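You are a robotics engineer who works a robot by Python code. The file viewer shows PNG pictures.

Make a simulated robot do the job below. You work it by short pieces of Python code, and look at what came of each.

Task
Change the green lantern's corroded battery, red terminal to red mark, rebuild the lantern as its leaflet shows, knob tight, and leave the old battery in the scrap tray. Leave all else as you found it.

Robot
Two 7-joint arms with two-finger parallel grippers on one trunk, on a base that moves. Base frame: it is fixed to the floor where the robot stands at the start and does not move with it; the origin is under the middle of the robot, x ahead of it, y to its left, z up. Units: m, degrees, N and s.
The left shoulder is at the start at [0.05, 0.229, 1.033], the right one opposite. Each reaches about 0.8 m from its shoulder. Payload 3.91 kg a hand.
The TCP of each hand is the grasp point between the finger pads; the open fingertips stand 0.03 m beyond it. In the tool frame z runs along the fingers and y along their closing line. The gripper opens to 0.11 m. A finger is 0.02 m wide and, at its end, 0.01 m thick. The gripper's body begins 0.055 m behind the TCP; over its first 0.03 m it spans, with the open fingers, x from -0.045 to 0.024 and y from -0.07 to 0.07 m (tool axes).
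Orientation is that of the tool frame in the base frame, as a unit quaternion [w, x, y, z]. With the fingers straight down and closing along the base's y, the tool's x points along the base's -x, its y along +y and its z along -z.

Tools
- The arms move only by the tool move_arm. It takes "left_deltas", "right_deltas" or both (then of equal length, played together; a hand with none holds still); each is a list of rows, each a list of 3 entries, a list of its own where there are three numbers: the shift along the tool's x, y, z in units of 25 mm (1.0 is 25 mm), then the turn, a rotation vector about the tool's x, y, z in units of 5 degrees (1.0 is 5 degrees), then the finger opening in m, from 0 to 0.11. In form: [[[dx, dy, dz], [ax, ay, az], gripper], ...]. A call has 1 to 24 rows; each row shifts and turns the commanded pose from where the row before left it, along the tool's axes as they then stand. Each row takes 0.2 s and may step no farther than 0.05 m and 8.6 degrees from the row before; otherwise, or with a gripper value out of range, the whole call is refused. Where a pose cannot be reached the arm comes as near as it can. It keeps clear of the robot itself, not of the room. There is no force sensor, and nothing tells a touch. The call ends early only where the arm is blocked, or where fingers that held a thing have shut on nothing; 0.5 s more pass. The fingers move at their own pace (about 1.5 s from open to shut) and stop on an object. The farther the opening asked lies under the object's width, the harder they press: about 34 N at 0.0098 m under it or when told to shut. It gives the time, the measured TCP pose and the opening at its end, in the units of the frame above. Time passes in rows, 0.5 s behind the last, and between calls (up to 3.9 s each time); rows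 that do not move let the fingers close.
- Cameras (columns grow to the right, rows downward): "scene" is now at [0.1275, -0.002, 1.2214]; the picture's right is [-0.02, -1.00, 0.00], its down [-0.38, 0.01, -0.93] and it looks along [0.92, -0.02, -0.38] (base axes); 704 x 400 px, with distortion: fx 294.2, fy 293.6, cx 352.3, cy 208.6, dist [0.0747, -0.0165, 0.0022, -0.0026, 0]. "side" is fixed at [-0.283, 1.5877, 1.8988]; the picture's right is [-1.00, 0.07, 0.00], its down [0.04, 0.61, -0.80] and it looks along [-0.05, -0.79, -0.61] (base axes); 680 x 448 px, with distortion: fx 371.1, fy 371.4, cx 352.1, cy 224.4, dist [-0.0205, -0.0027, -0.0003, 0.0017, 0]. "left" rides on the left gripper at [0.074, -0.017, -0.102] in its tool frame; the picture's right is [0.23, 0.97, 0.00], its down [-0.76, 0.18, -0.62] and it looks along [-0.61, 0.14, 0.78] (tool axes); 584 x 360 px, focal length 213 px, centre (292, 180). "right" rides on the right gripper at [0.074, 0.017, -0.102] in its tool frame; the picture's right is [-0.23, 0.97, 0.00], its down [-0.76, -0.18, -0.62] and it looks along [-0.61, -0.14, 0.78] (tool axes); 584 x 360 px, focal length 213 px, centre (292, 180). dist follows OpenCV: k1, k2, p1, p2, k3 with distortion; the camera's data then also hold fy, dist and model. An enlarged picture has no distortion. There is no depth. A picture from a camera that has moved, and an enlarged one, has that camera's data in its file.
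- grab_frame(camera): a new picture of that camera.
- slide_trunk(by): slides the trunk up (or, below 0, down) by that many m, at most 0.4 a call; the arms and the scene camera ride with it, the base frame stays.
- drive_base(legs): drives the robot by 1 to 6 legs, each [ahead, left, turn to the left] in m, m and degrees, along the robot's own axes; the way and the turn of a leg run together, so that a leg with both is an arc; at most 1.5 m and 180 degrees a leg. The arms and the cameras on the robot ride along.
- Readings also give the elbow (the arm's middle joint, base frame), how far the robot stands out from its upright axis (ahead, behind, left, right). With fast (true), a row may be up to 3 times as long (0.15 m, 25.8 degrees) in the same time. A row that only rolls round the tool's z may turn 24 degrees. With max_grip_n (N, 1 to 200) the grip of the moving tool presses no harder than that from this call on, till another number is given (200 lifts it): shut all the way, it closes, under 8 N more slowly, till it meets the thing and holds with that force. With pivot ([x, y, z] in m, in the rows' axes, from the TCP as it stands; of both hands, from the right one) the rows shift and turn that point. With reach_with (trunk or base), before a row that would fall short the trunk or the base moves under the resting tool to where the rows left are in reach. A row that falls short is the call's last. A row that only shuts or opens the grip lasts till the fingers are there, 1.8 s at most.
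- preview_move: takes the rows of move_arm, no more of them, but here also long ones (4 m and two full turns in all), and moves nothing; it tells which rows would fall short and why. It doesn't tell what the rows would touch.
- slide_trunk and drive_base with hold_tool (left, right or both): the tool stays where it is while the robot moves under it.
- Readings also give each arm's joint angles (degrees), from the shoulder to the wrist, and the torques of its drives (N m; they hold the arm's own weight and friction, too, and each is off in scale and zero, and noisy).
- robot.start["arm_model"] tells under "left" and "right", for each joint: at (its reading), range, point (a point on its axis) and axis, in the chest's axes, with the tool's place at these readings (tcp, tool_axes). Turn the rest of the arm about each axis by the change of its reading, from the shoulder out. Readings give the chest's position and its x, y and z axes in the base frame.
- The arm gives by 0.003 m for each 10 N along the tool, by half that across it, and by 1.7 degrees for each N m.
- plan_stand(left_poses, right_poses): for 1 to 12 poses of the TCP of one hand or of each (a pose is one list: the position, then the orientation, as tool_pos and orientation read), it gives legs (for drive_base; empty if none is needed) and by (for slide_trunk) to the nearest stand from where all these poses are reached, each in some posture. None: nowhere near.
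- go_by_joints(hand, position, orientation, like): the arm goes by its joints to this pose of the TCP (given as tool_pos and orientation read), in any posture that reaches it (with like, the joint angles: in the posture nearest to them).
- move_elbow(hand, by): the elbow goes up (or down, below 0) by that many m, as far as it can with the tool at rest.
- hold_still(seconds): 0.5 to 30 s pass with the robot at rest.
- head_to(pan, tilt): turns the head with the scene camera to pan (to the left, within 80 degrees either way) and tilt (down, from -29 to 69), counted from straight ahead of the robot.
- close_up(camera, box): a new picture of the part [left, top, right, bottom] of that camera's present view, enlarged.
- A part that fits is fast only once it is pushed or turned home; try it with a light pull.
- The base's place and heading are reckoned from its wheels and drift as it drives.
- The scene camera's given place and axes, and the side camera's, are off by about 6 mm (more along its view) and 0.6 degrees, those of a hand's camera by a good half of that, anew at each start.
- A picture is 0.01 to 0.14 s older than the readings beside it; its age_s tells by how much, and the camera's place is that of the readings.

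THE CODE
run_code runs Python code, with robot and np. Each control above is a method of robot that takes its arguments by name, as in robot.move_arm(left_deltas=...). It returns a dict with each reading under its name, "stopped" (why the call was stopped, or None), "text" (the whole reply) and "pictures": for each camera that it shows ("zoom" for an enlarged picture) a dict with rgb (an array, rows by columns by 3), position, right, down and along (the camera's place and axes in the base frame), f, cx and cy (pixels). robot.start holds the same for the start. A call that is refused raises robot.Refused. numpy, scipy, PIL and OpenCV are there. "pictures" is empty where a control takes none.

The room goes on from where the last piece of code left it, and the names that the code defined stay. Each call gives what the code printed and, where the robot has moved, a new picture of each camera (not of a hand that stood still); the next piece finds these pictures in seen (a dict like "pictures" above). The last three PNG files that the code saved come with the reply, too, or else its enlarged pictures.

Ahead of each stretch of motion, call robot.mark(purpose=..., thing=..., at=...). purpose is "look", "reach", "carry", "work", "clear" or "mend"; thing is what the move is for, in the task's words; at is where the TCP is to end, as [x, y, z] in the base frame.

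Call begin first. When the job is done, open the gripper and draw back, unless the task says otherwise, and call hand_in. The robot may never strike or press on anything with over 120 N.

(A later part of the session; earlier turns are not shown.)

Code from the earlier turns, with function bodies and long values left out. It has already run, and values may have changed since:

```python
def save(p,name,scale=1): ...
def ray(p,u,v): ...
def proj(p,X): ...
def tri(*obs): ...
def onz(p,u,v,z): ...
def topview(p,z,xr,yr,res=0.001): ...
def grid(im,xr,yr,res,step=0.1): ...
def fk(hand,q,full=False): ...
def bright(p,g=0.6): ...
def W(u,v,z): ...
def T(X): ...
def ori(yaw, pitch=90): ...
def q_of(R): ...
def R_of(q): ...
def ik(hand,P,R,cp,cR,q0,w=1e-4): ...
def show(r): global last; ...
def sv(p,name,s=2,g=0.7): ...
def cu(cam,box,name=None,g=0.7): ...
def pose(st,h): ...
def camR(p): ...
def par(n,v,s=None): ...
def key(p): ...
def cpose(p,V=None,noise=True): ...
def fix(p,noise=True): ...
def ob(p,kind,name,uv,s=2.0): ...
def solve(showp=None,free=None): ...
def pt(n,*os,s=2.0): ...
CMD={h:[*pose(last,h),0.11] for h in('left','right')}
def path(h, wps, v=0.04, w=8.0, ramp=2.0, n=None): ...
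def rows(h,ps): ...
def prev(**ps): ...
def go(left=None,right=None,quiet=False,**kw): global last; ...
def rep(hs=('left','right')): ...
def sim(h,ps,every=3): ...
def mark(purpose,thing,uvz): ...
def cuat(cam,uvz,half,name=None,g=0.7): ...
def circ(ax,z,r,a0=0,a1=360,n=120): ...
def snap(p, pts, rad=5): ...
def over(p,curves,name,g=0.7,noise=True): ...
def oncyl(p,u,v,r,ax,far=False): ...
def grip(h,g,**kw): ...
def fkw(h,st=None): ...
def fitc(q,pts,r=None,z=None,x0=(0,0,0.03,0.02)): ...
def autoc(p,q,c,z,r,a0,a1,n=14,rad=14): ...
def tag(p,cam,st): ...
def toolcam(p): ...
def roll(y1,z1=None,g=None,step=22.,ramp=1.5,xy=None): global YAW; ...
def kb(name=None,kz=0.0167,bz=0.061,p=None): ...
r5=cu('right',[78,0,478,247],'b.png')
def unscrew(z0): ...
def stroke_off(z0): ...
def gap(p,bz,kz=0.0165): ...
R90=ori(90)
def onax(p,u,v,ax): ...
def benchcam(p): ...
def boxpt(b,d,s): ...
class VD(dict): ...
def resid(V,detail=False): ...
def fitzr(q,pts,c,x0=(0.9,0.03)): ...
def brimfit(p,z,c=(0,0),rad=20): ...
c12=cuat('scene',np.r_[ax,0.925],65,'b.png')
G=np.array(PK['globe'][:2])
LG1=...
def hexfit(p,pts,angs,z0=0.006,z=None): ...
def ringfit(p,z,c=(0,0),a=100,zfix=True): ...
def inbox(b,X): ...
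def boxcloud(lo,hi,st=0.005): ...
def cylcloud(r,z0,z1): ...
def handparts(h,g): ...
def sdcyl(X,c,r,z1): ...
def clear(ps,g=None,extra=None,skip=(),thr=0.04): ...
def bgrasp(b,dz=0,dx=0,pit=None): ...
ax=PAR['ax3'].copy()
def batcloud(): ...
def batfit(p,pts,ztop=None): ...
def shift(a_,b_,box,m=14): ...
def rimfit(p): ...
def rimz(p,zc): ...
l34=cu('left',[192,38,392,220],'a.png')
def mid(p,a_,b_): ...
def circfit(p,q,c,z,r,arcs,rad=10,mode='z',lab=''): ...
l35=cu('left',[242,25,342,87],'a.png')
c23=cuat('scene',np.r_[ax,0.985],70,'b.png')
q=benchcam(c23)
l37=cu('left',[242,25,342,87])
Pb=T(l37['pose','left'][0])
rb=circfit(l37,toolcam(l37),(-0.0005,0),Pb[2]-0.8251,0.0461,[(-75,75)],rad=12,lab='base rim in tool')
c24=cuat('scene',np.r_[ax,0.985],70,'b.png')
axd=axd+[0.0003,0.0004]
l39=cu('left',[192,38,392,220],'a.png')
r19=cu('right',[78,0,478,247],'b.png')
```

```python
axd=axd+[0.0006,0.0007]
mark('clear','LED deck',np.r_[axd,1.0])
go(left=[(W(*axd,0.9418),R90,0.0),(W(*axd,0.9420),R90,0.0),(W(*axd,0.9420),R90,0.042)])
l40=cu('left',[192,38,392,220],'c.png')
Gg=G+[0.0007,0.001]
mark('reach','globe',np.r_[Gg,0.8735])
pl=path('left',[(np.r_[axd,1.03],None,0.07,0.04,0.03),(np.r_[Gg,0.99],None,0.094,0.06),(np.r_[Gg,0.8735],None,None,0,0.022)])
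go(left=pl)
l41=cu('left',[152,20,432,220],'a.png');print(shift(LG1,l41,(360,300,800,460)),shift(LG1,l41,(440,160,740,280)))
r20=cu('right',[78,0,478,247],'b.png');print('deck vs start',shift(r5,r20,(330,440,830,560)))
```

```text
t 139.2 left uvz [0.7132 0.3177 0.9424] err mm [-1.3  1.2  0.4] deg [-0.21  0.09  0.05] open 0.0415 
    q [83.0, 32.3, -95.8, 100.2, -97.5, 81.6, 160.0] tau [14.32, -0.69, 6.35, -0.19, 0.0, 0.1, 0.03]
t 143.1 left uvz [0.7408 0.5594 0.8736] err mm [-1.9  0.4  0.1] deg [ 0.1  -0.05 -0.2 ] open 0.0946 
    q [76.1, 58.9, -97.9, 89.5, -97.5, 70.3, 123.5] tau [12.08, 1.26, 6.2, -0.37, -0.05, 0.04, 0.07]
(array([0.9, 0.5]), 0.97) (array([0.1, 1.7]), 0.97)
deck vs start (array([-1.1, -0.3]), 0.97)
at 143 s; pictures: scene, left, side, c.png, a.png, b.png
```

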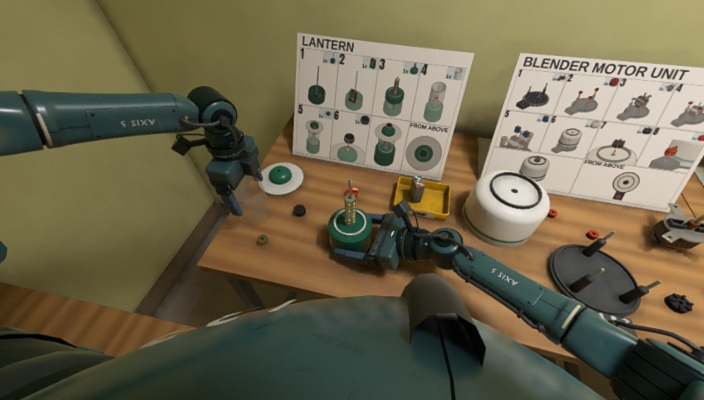

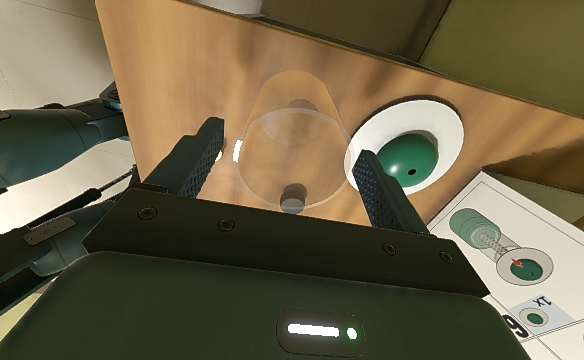

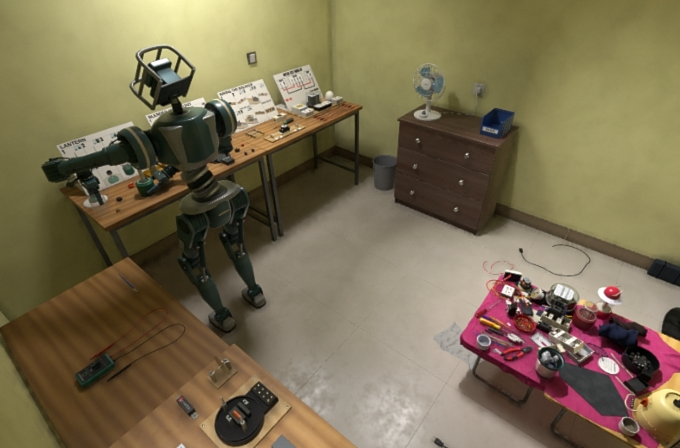

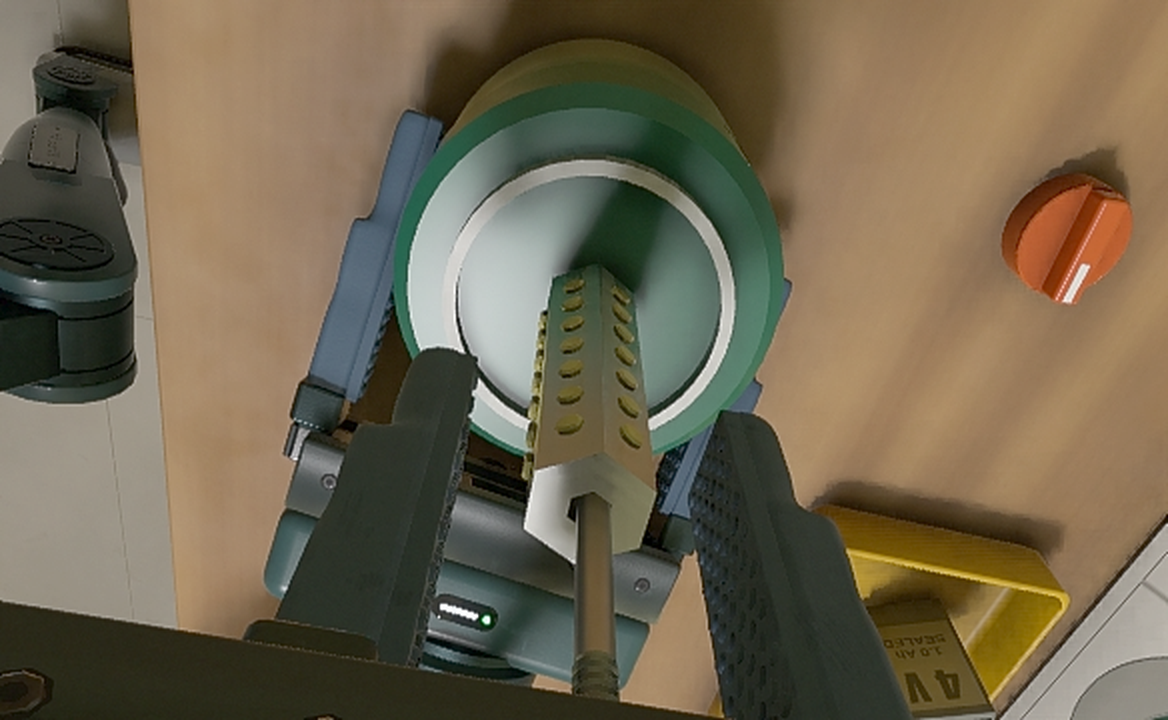

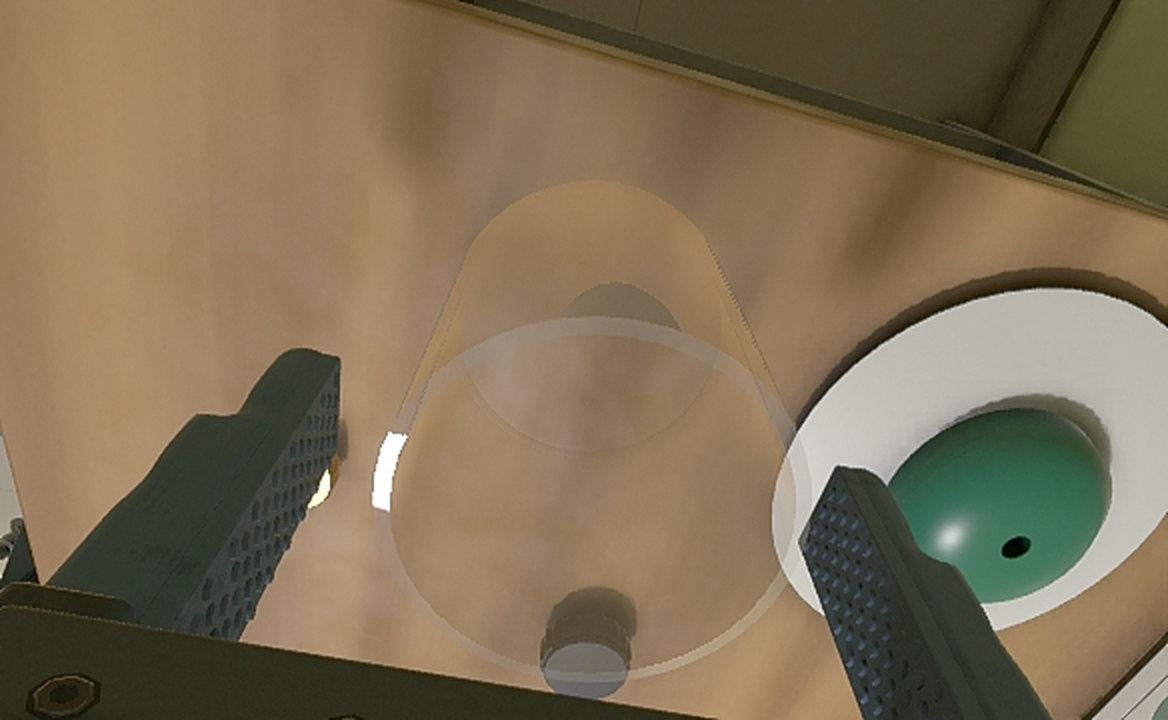

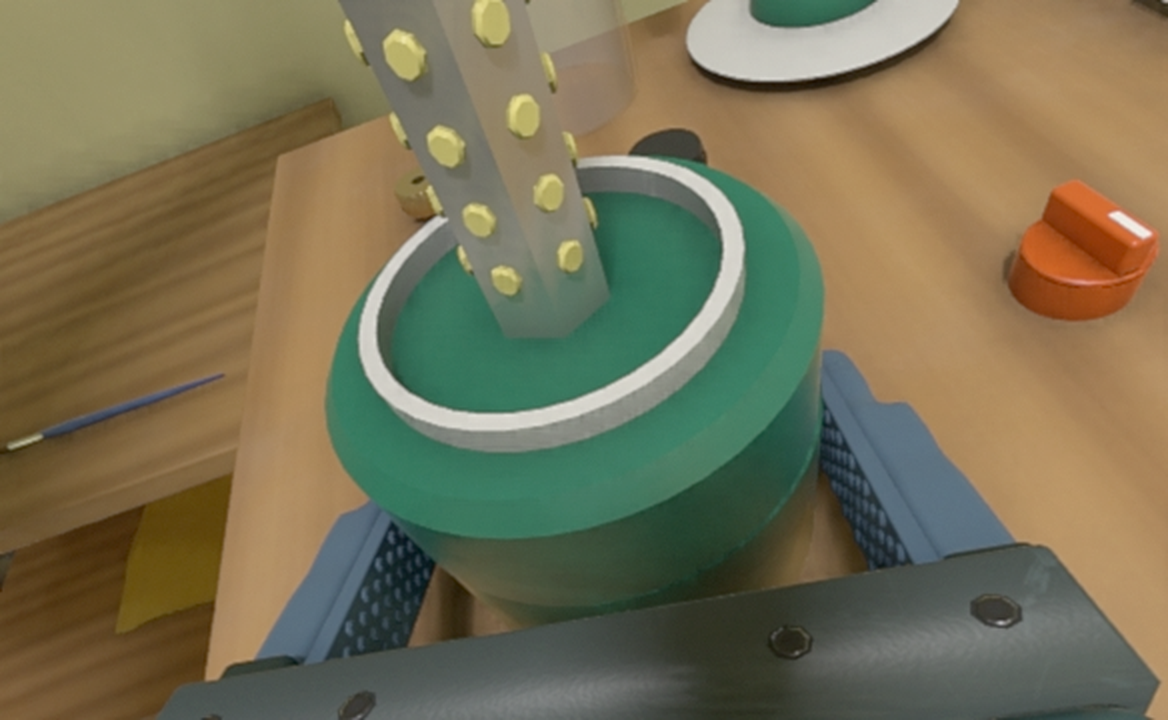

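```python
grip('left',0.0,max_grip_n=12)
l42=cu('left',[152,20,432,220])
axg=np.array([0.7140,0.3162])
mark('carry','globe',np.r_[axg,0.947])
pl=path('left',[(np.r_[Gg,0.895],None,None,0,0.016),(np.r_[Gg,1.115],None,None,0.11),(np.r_[axg,1.13],None,None,0.035),(np.r_[axg,0.985],None,None,0,0.03),(np.r_[axg,0.9565],None,None,0,0.012)],v=0.038)
clear(pl[:13],g=0.074,extra={'globe':cylcloud(0.037,0.003,0.094)},skip=('tower','deck','globe'))
go(left=pl)
l43=cu('left',[232,55,352,160],'a.png',0.8)
r21=cu('right',[175,40,375,175],'b.png',0.8)
c25=cuat('scene',np.r_[ax,0.865],45,'c.png',0.7)
```

```text
t 145.0 left uvz [0.741  0.5593 0.8735] err mm [-1.7  0.3  0. ] deg [ 0.1  -0.05 -0.2 ] open 0.0742 
    q [76.1, 58.9, -97.9, 89.5, -97.5, 70.3, 123.5] tau [12.53, 1.38, 6.1, -0.04, 0.02, 0.05, 0.01]
{('hood', 'globe'): (0.025, 1), ('hood', 'fing'): (0.037, 0)}
t 149.9 left uvz [0.7126 0.3164 0.9562] err mm [-1.4  0.2 -0.3] deg [ 0.1  -0.05 -0.2 ] open 0.0742 
    q [85.9, 32.2, -97.0, 100.7, -95.2, 81.8, 160.3] tau [14.49, -0.4, 6.68, -0.1, -0.05, 0.03, 0.06]
at 150 s; pictures: scene, left, side, a.png, b.png, c.png
```

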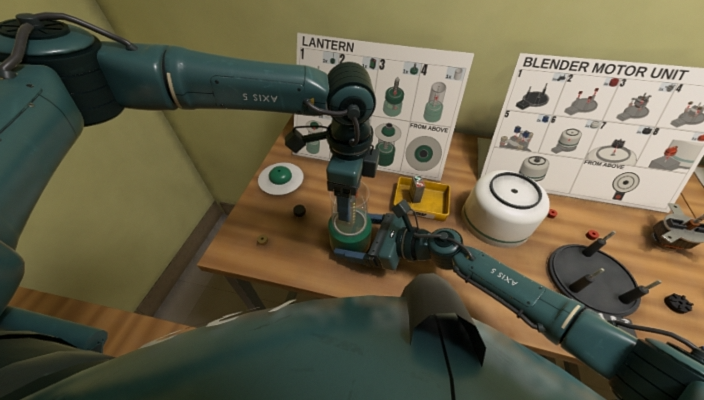

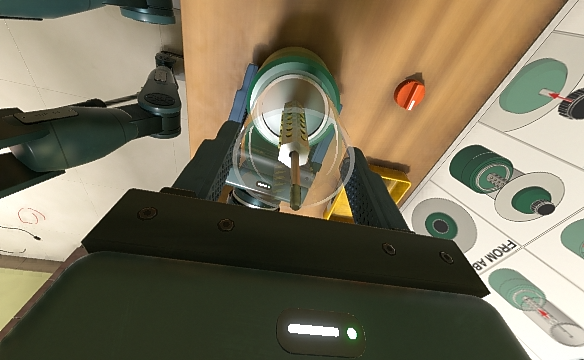

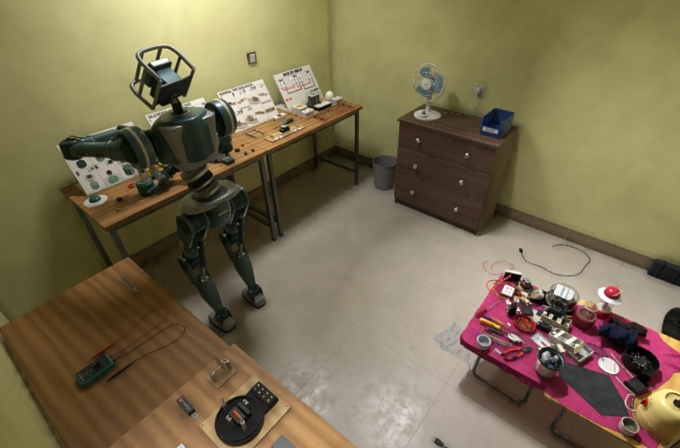

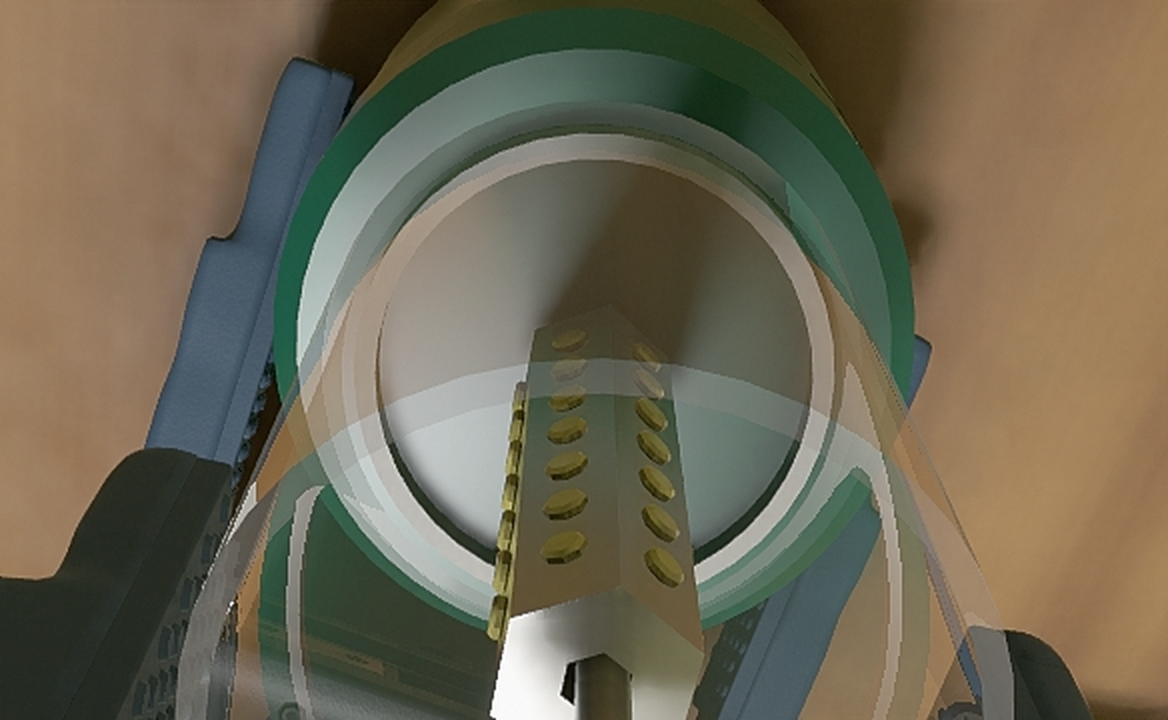

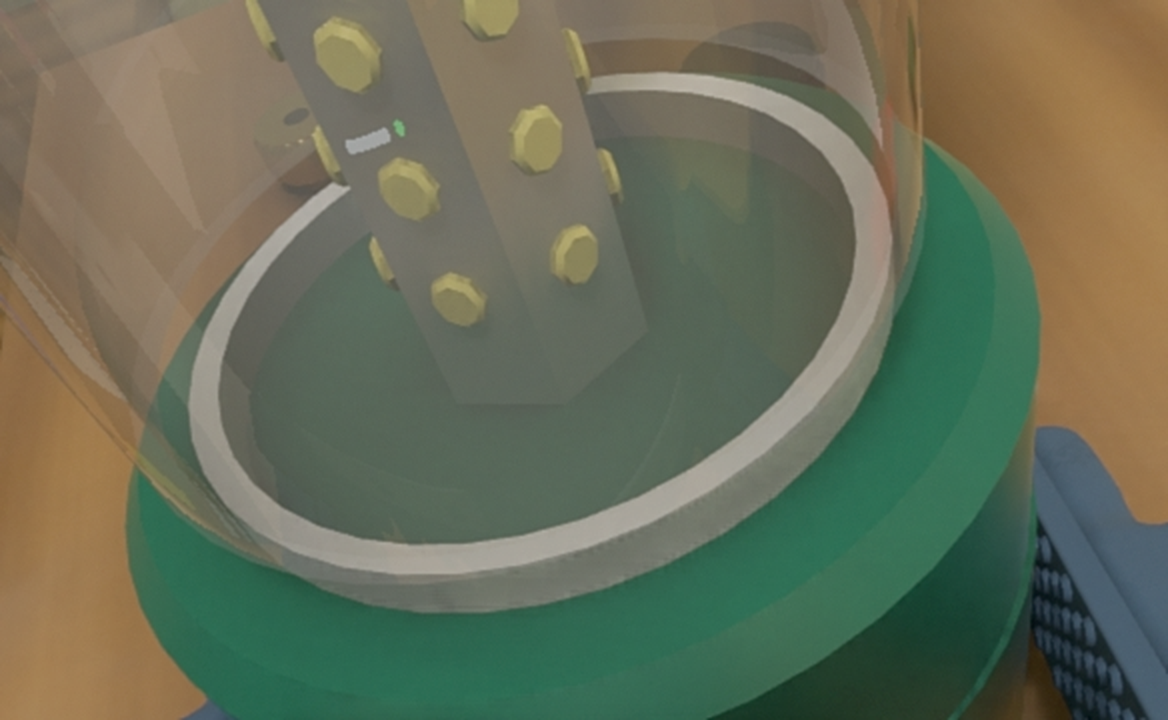

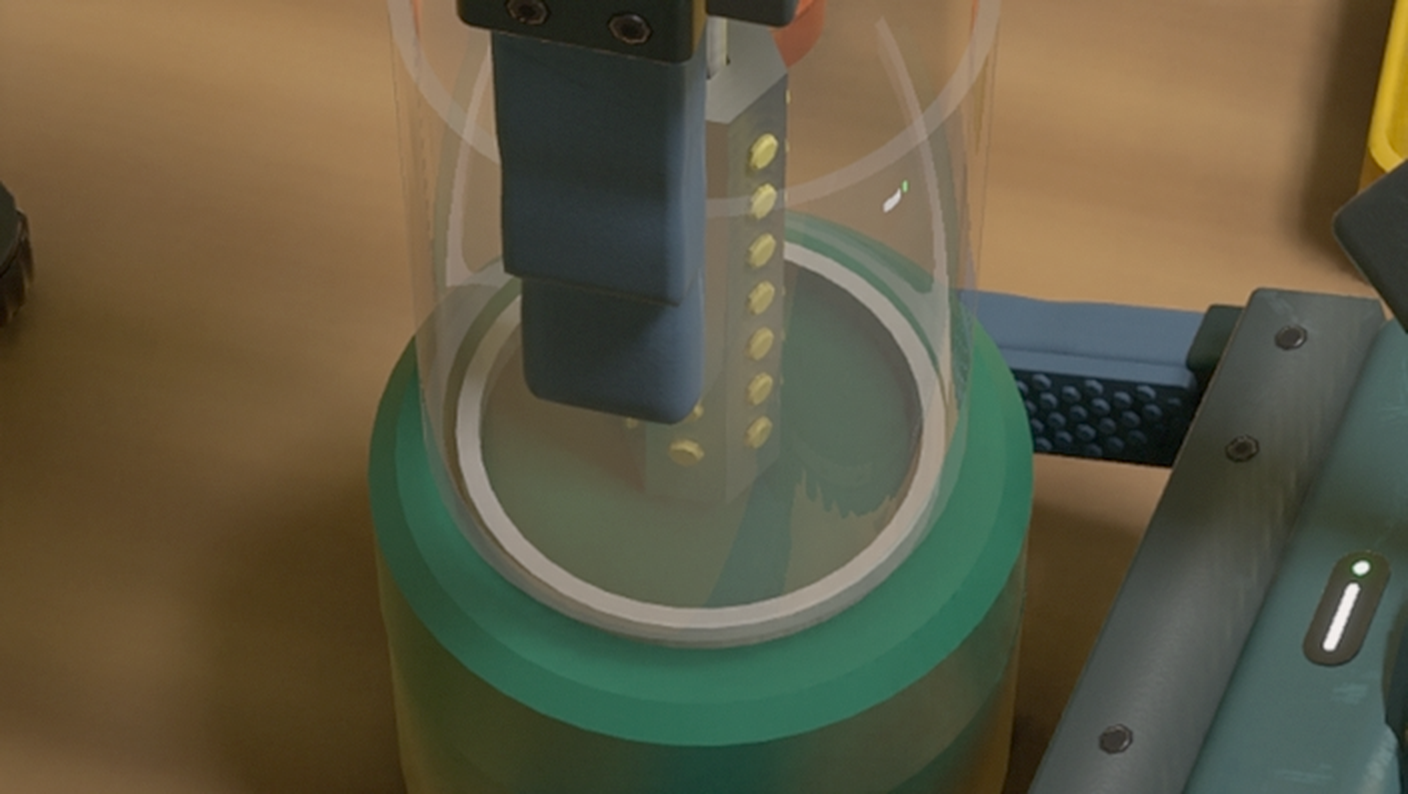

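```python
def globeoff(p,zc,name=None):
    q=toolcam(p)
    rg=circfit(p,q,(-0.0003,0.0005),zc-0.859,0.0303,[(-75,85)],rad=16,lab='ring inner')
    sh=circfit(p,q,(-0.0003,0.0005),zc-0.8505,0.046,[(-95,-50),(60,100)],rad=16,lab='shoulder')
    gl=circfit(p,q,(0.0005,0),0.0935,0.0372,[(-85,50)],rad=16,lab='globe foot')
    if name:
        t=np.linspace(0,6.28,100);over(p,[np.c_[b[0]+b[3]*np.cos(t),b[1]+b[3]*np.sin(t),np.full(100,b[2])]@p['pose','left'][1].T+p['pose','left'][0] for b in(rg,sh,gl)],name,noise=False)
globeoff(l43,0.9562,'a.png')
circfit(l42,toolcam(l42),(0.0005,0),0.0935,0.0372,[(-65,75)],rad=10,lab='globe foot on bench')
for a_,b_ in [((419,380),(970,380)),((457,432),(945,432)),((369,475),(1033,475))]:
    o,d=mid(c25,a_,b_);o=o-np.r_[ax,0];t=-(o[:2]@d[:2])/(d[:2]@d[:2]);X=o+t*d;print((X[:2]*1e3).round(2),X[2])
```

```text
ring inner [-1.06  0.56 97.2  30.53] 3e-05 22
shoulder [ -0.71   0.51 105.7   45.97] 2e-05 7
globe foot [-0.13  0.06 93.5  36.99] 3e-05 16
globe foot on bench [-0.48  0.26 93.5  37.24] 8e-05 15
[-0.31  1.27] 0.8689858146805625
[-0.11  0.45] 0.8568041087566552
[-0.11  0.46] 0.8464446606740097
at 150 s; pictures: a.png
```

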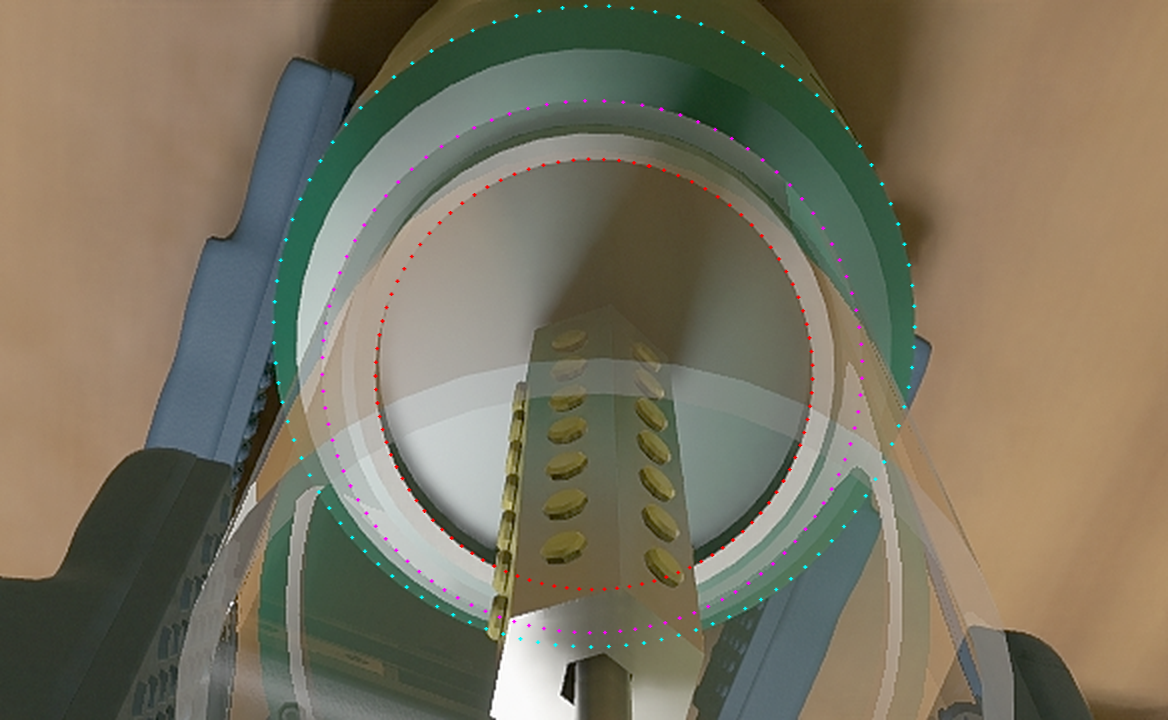

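```python
axg=axg+[0.0007,-0.0008]
mark('work','globe',np.r_[axg,0.947])
go(left=[(W(*axg,z),R90,0.0) for z in (0.9555,0.9535,0.9505,0.9475,0.9455)])
l44=cu('left',[232,55,352,160],'a.png',0.8);globeoff(l44,0.947)
r22=cu('right',[78,0,478,247],'b.png',0.7)
c26=cuat('scene',np.r_[0.7149,0.3163,0.925],65,'c.png',0.7);print(shift(c12,c26,(790,190,920,480)))
```

```text
t 151.3 left uvz [0.7143 0.3167 0.9484] err mm [-0.4  1.3  2.9] deg [ 0.1  -0.05 -0.2 ] open 0.0742 
    q [85.1, 31.8, -97.3, 99.9, -95.9, 81.1, 160.0] tau [12.1, -0.27, 4.8, -0.8, -0.27, -0.02, -0.01]
ring inner [ 0.12 -0.89 88.   30.37] 3e-05 21
shoulder [ 4.1   0.74 96.5  44.84] 0.00028 6
globe foot [-0.1   0.06 93.5  36.99] 3e-05 16
(array([-0.1,  1.5]), 0.94)
at 151 s; pictures: scene, left, side, a.png, b.png, c.png
```

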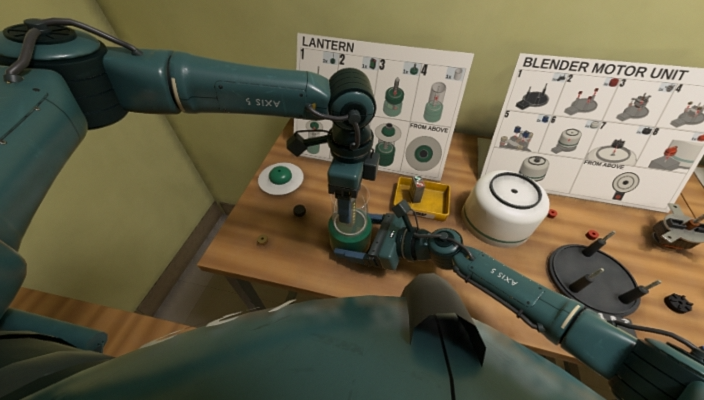

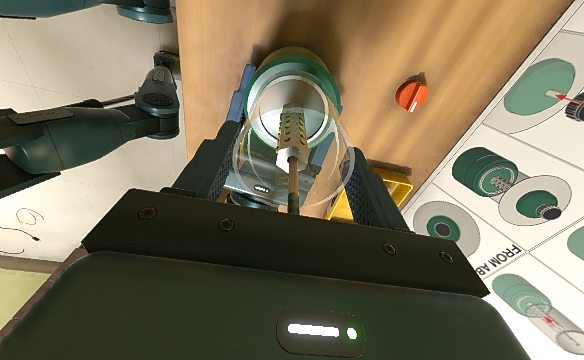

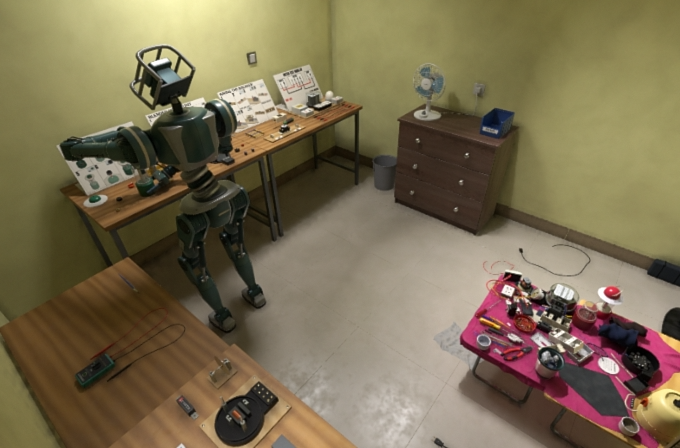

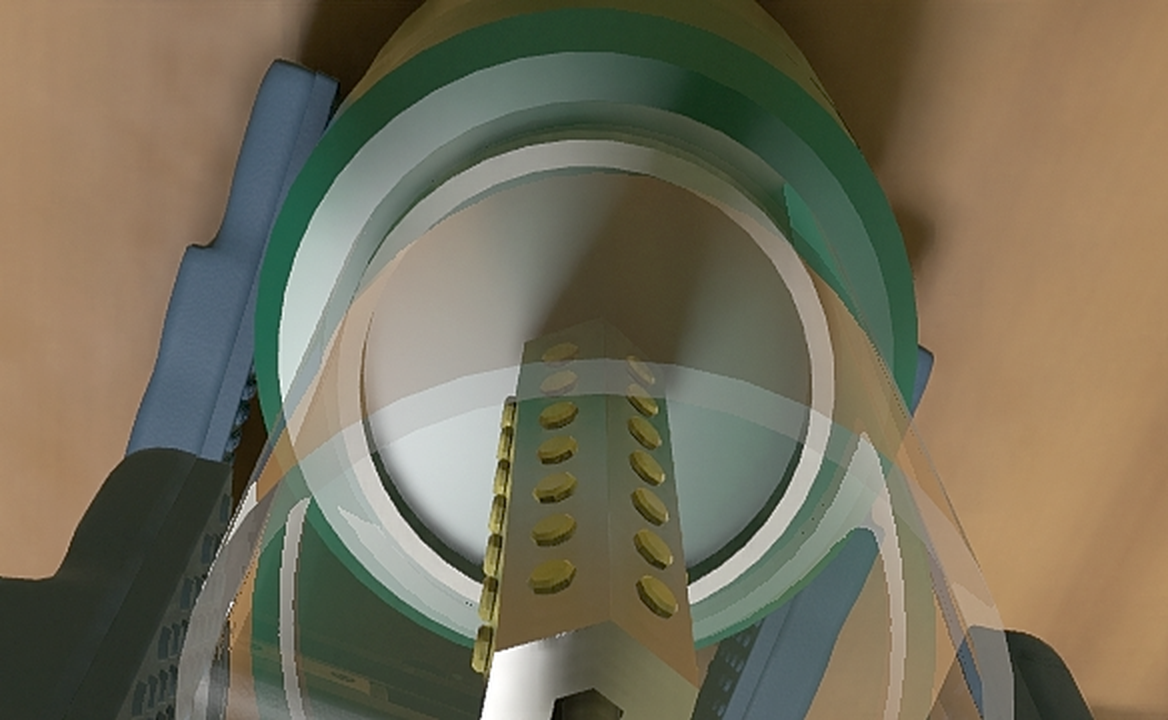

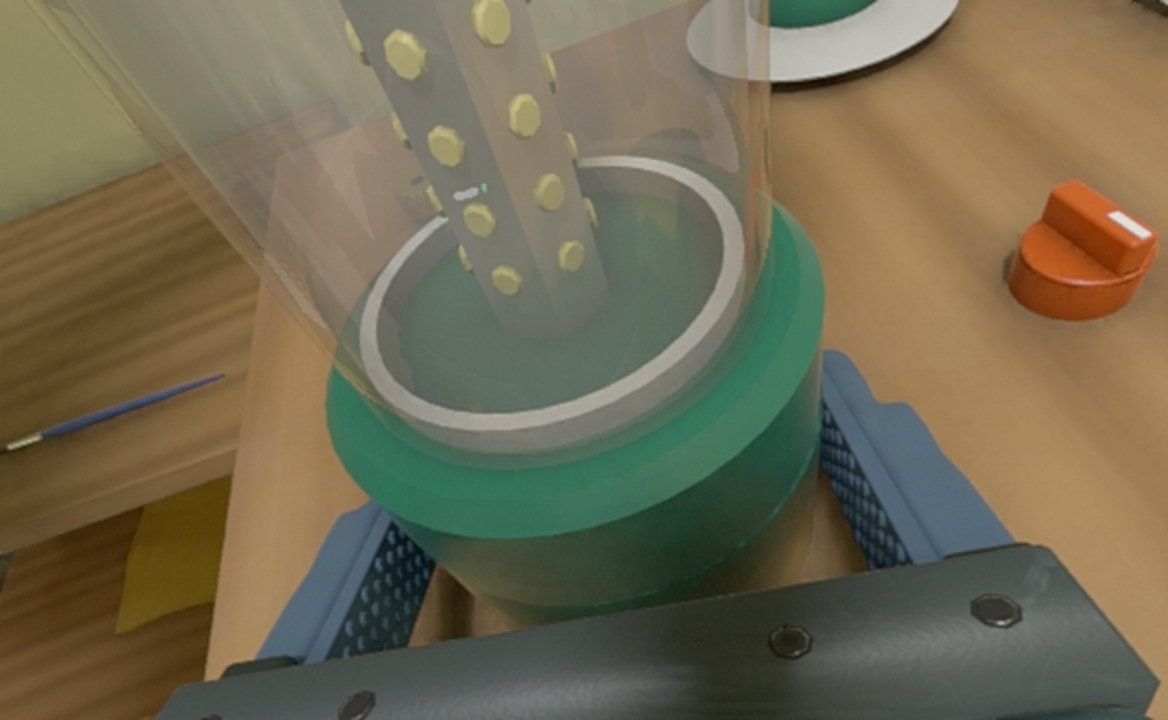

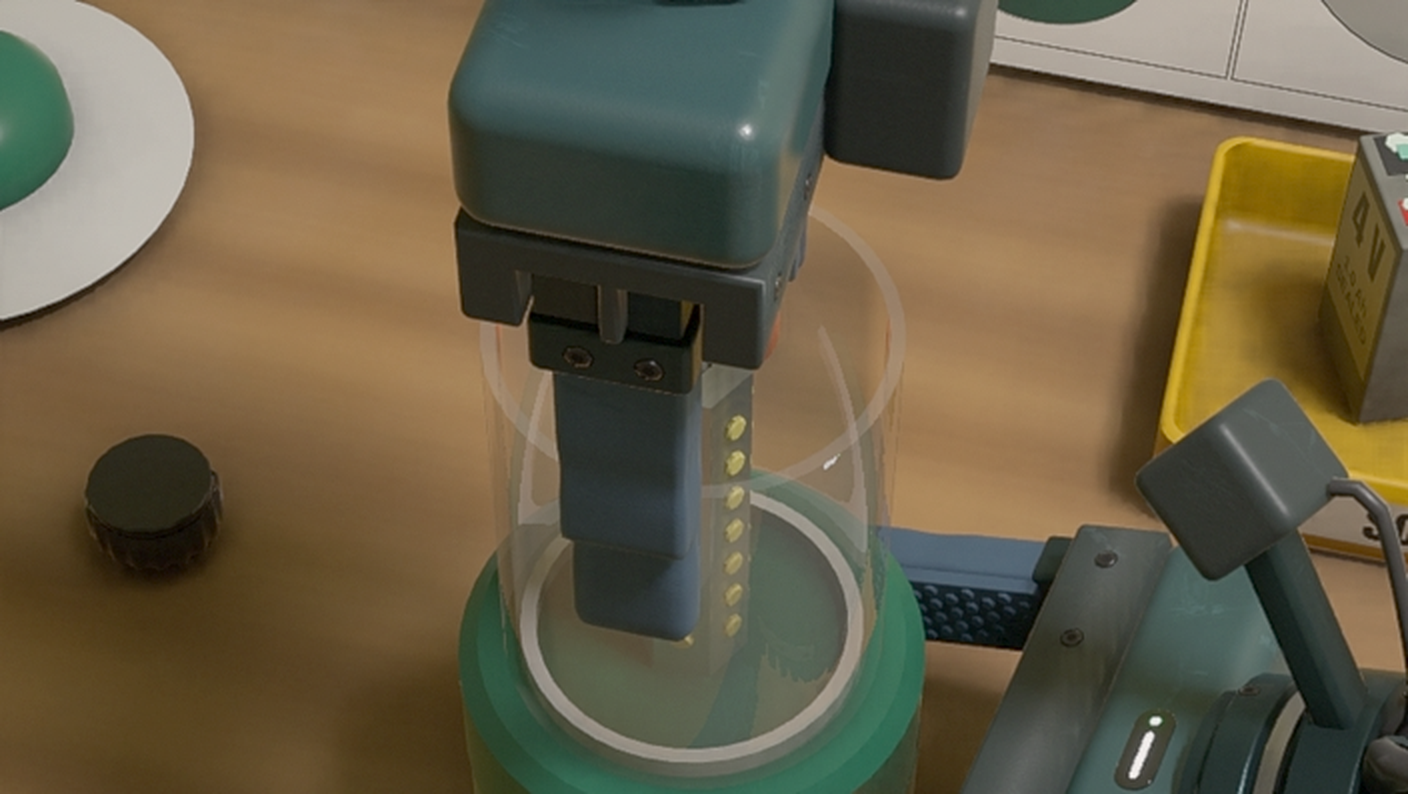

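```python
mark('clear','globe',np.r_[axg,1.0])
go(left=[(W(*axg,0.9472),R90,0.092)]*2,quiet=True)
Hg=np.array([0.8623,0.5418])
mark('reach','hood',np.r_[Hg,0.8235])
pl=path('left',[(np.r_[axg,1.035],None,None,0.04,0.028),(np.r_[Hg,0.985],None,0.076,0.09),(np.r_[Hg,0.86],),(np.r_[Hg,0.8238],None,None,0,0.014)])
clear(pl,skip=('tower','deck','globe','hood'))
go(left=pl)
l45=cu('left',[152,20,432,220],'a.png');bh=brimfit(l45,0.037)
c27=cuat('scene',np.r_[0.7150,0.3165,0.925],65,'b.png')
```

```text
{('rod', 'body'): (0.023, 0), ('rod', 'fing'): (0.031, 4)}
t 155.7 left uvz [0.8601 0.5426 0.8244] err mm [-2.2  0.8  0.6] deg [0.15 0.06 0.05] open 0.0778 
    q [71.4, 31.2, -94.5, 42.1, -90.5, 68.8, 102.9] tau [16.85, 1.27, 3.94, -0.39, -0.14, 0.01, 0.09]
brim in tool [-1.33  1.84 37.48] 5e-05 30
at 156 s; pictures: scene, left, side, a.png, b.png
```

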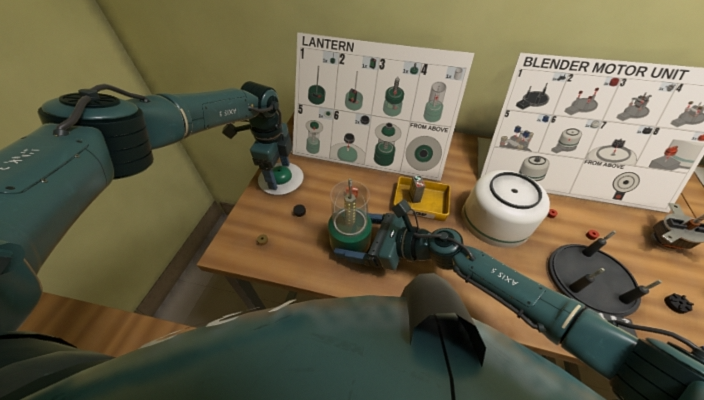

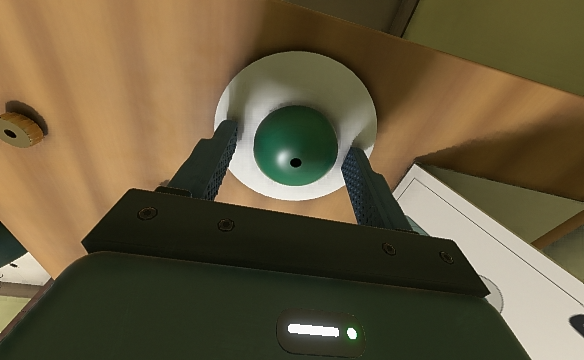

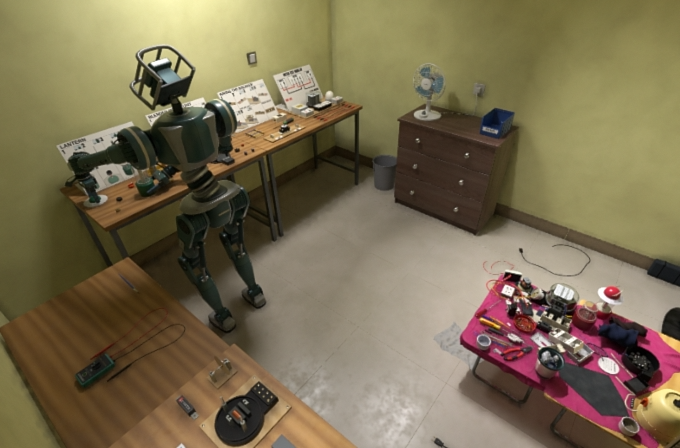

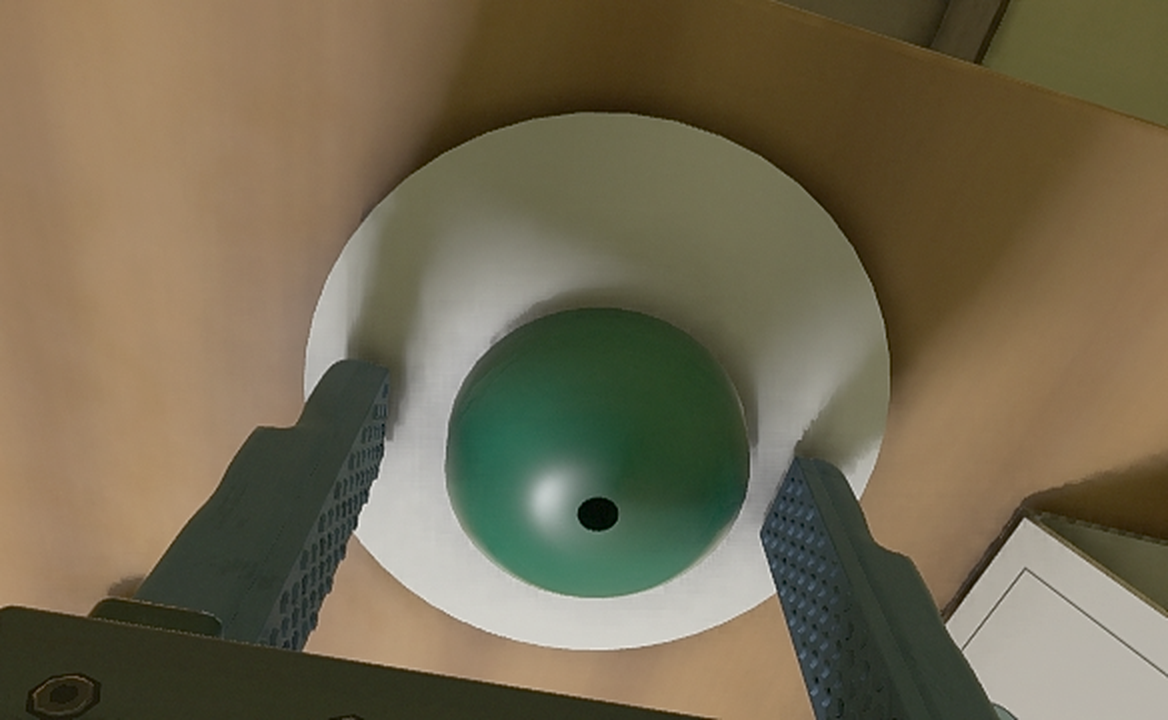

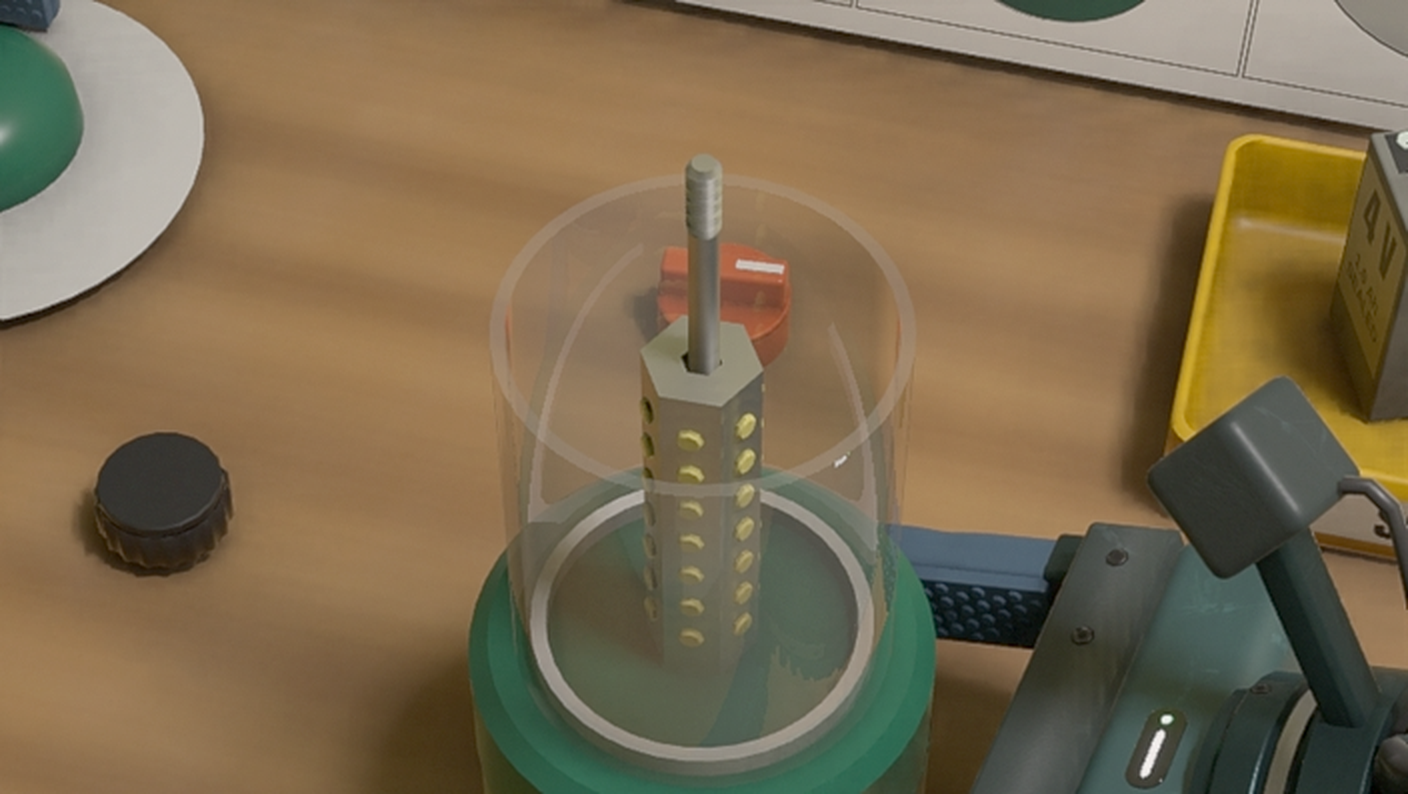

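```python
grip('left',0.0,max_grip_n=20)
l46=cu('left',[152,20,432,220]);bh=brimfit(l46,0.037)
axh=np.array([0.7140+0.0004-bh[1],0.3164-0.0008-bh[0]])
mark('carry','hood',np.r_[axh,0.983])
pl=path('left',[(np.r_[Hg,0.85],None,None,0,0.018),(np.r_[Hg,1.06],None,None,0.12),(np.r_[axh,1.068],None,None,0.025),(np.r_[axh,1.036],None,None,0,0.010)],v=0.038)
clear(pl,g=0.056,extra={'hoodc':cylcloud(0.059,0.035,0.045)},skip=('tower','deck','globe','hood'))
go(left=pl)
l47=cu('left',[152,20,432,220],'c.png');bh=brimfit(l47,0.037)
l48=cu('left',[242,25,342,87],'a.png')
c28=cuat('scene',np.r_[ax,0.985],70,'b.png')
Pb=T(l47['pose','left'][0]);print('blend',Pb,'hood centre',Pb[:2]+[bh[1],bh[0]],T(l47['pose','left'][1][:,2]))
circfit(c28,benchcam(c28),ax,Pb[2]-bh[2],0.059,[(45,330)],rad=16,lab='brim bench z')
circfit(c28,benchcam(c28),ax,Pb[2]-bh[2],0.059,[(45,330)],rad=16,mode='r',lab='brim bench r')
circfit(l48,toolcam(l48),(-0.001,0),Pb[2]-0.8505,0.046,[(-60,60)],rad=16,lab='deck shoulder in tool')
circfit(l48,toolcam(l48),(-0.001,0),Pb[2]-0.780,0.046,[(-50,50)],rad=16,lab='base foot in tool')
```

```text
t 156.9 left uvz [0.8604 0.5427 0.8244] err mm [-1.9  0.9  0.6] deg [0.15 0.06 0.05] open 0.0562 
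    q [71.4, 31.2, -94.5, 42.0, -90.5, 68.7, 102.9] tau [16.41, 0.97, 4.03, -0.91, -0.01, 0.05, 0.0]
brim in tool [-1.35 -0.07 37.48] 6e-05 30
{('leaflet', 'hoodc'): (0.029, 0), ('rod', 'fing'): (0.032, 19), ('rod', 'hoodc'): (0.035, 13)}
t 161.2 left uvz [0.7149 0.3182 1.0361] err mm [0.4 1.3 0.1] deg [0.15 0.06 0.05] open 0.0562 
    q [93.6, 32.9, -92.0, 101.8, -87.1, 89.5, 160.1] tau [14.27, -0.22, 6.56, -0.71, -0.07, 0.03, 0.01]
brim in tool [-1.45 -0.09 37.44] 8e-05 25
blend [0.7145 0.3187 1.0355] hood centre [0.7144 0.3173] [-0.0005  0.0034 -1.    ]
brim bench z [715.45 317.19 998.08  59.12] 5e-05 37
brim bench r [714.74 317.02 998.82  59.  ] 5e-05 37
deck shoulder in tool [ -4.07   0.41 185.02  47.8 ] 0.00019 10
base foot in tool [  3.59   1.01 255.52  41.66] 0.00065 12
at 161 s; pictures: scene, left, side, c.png, a.png, b.png
```

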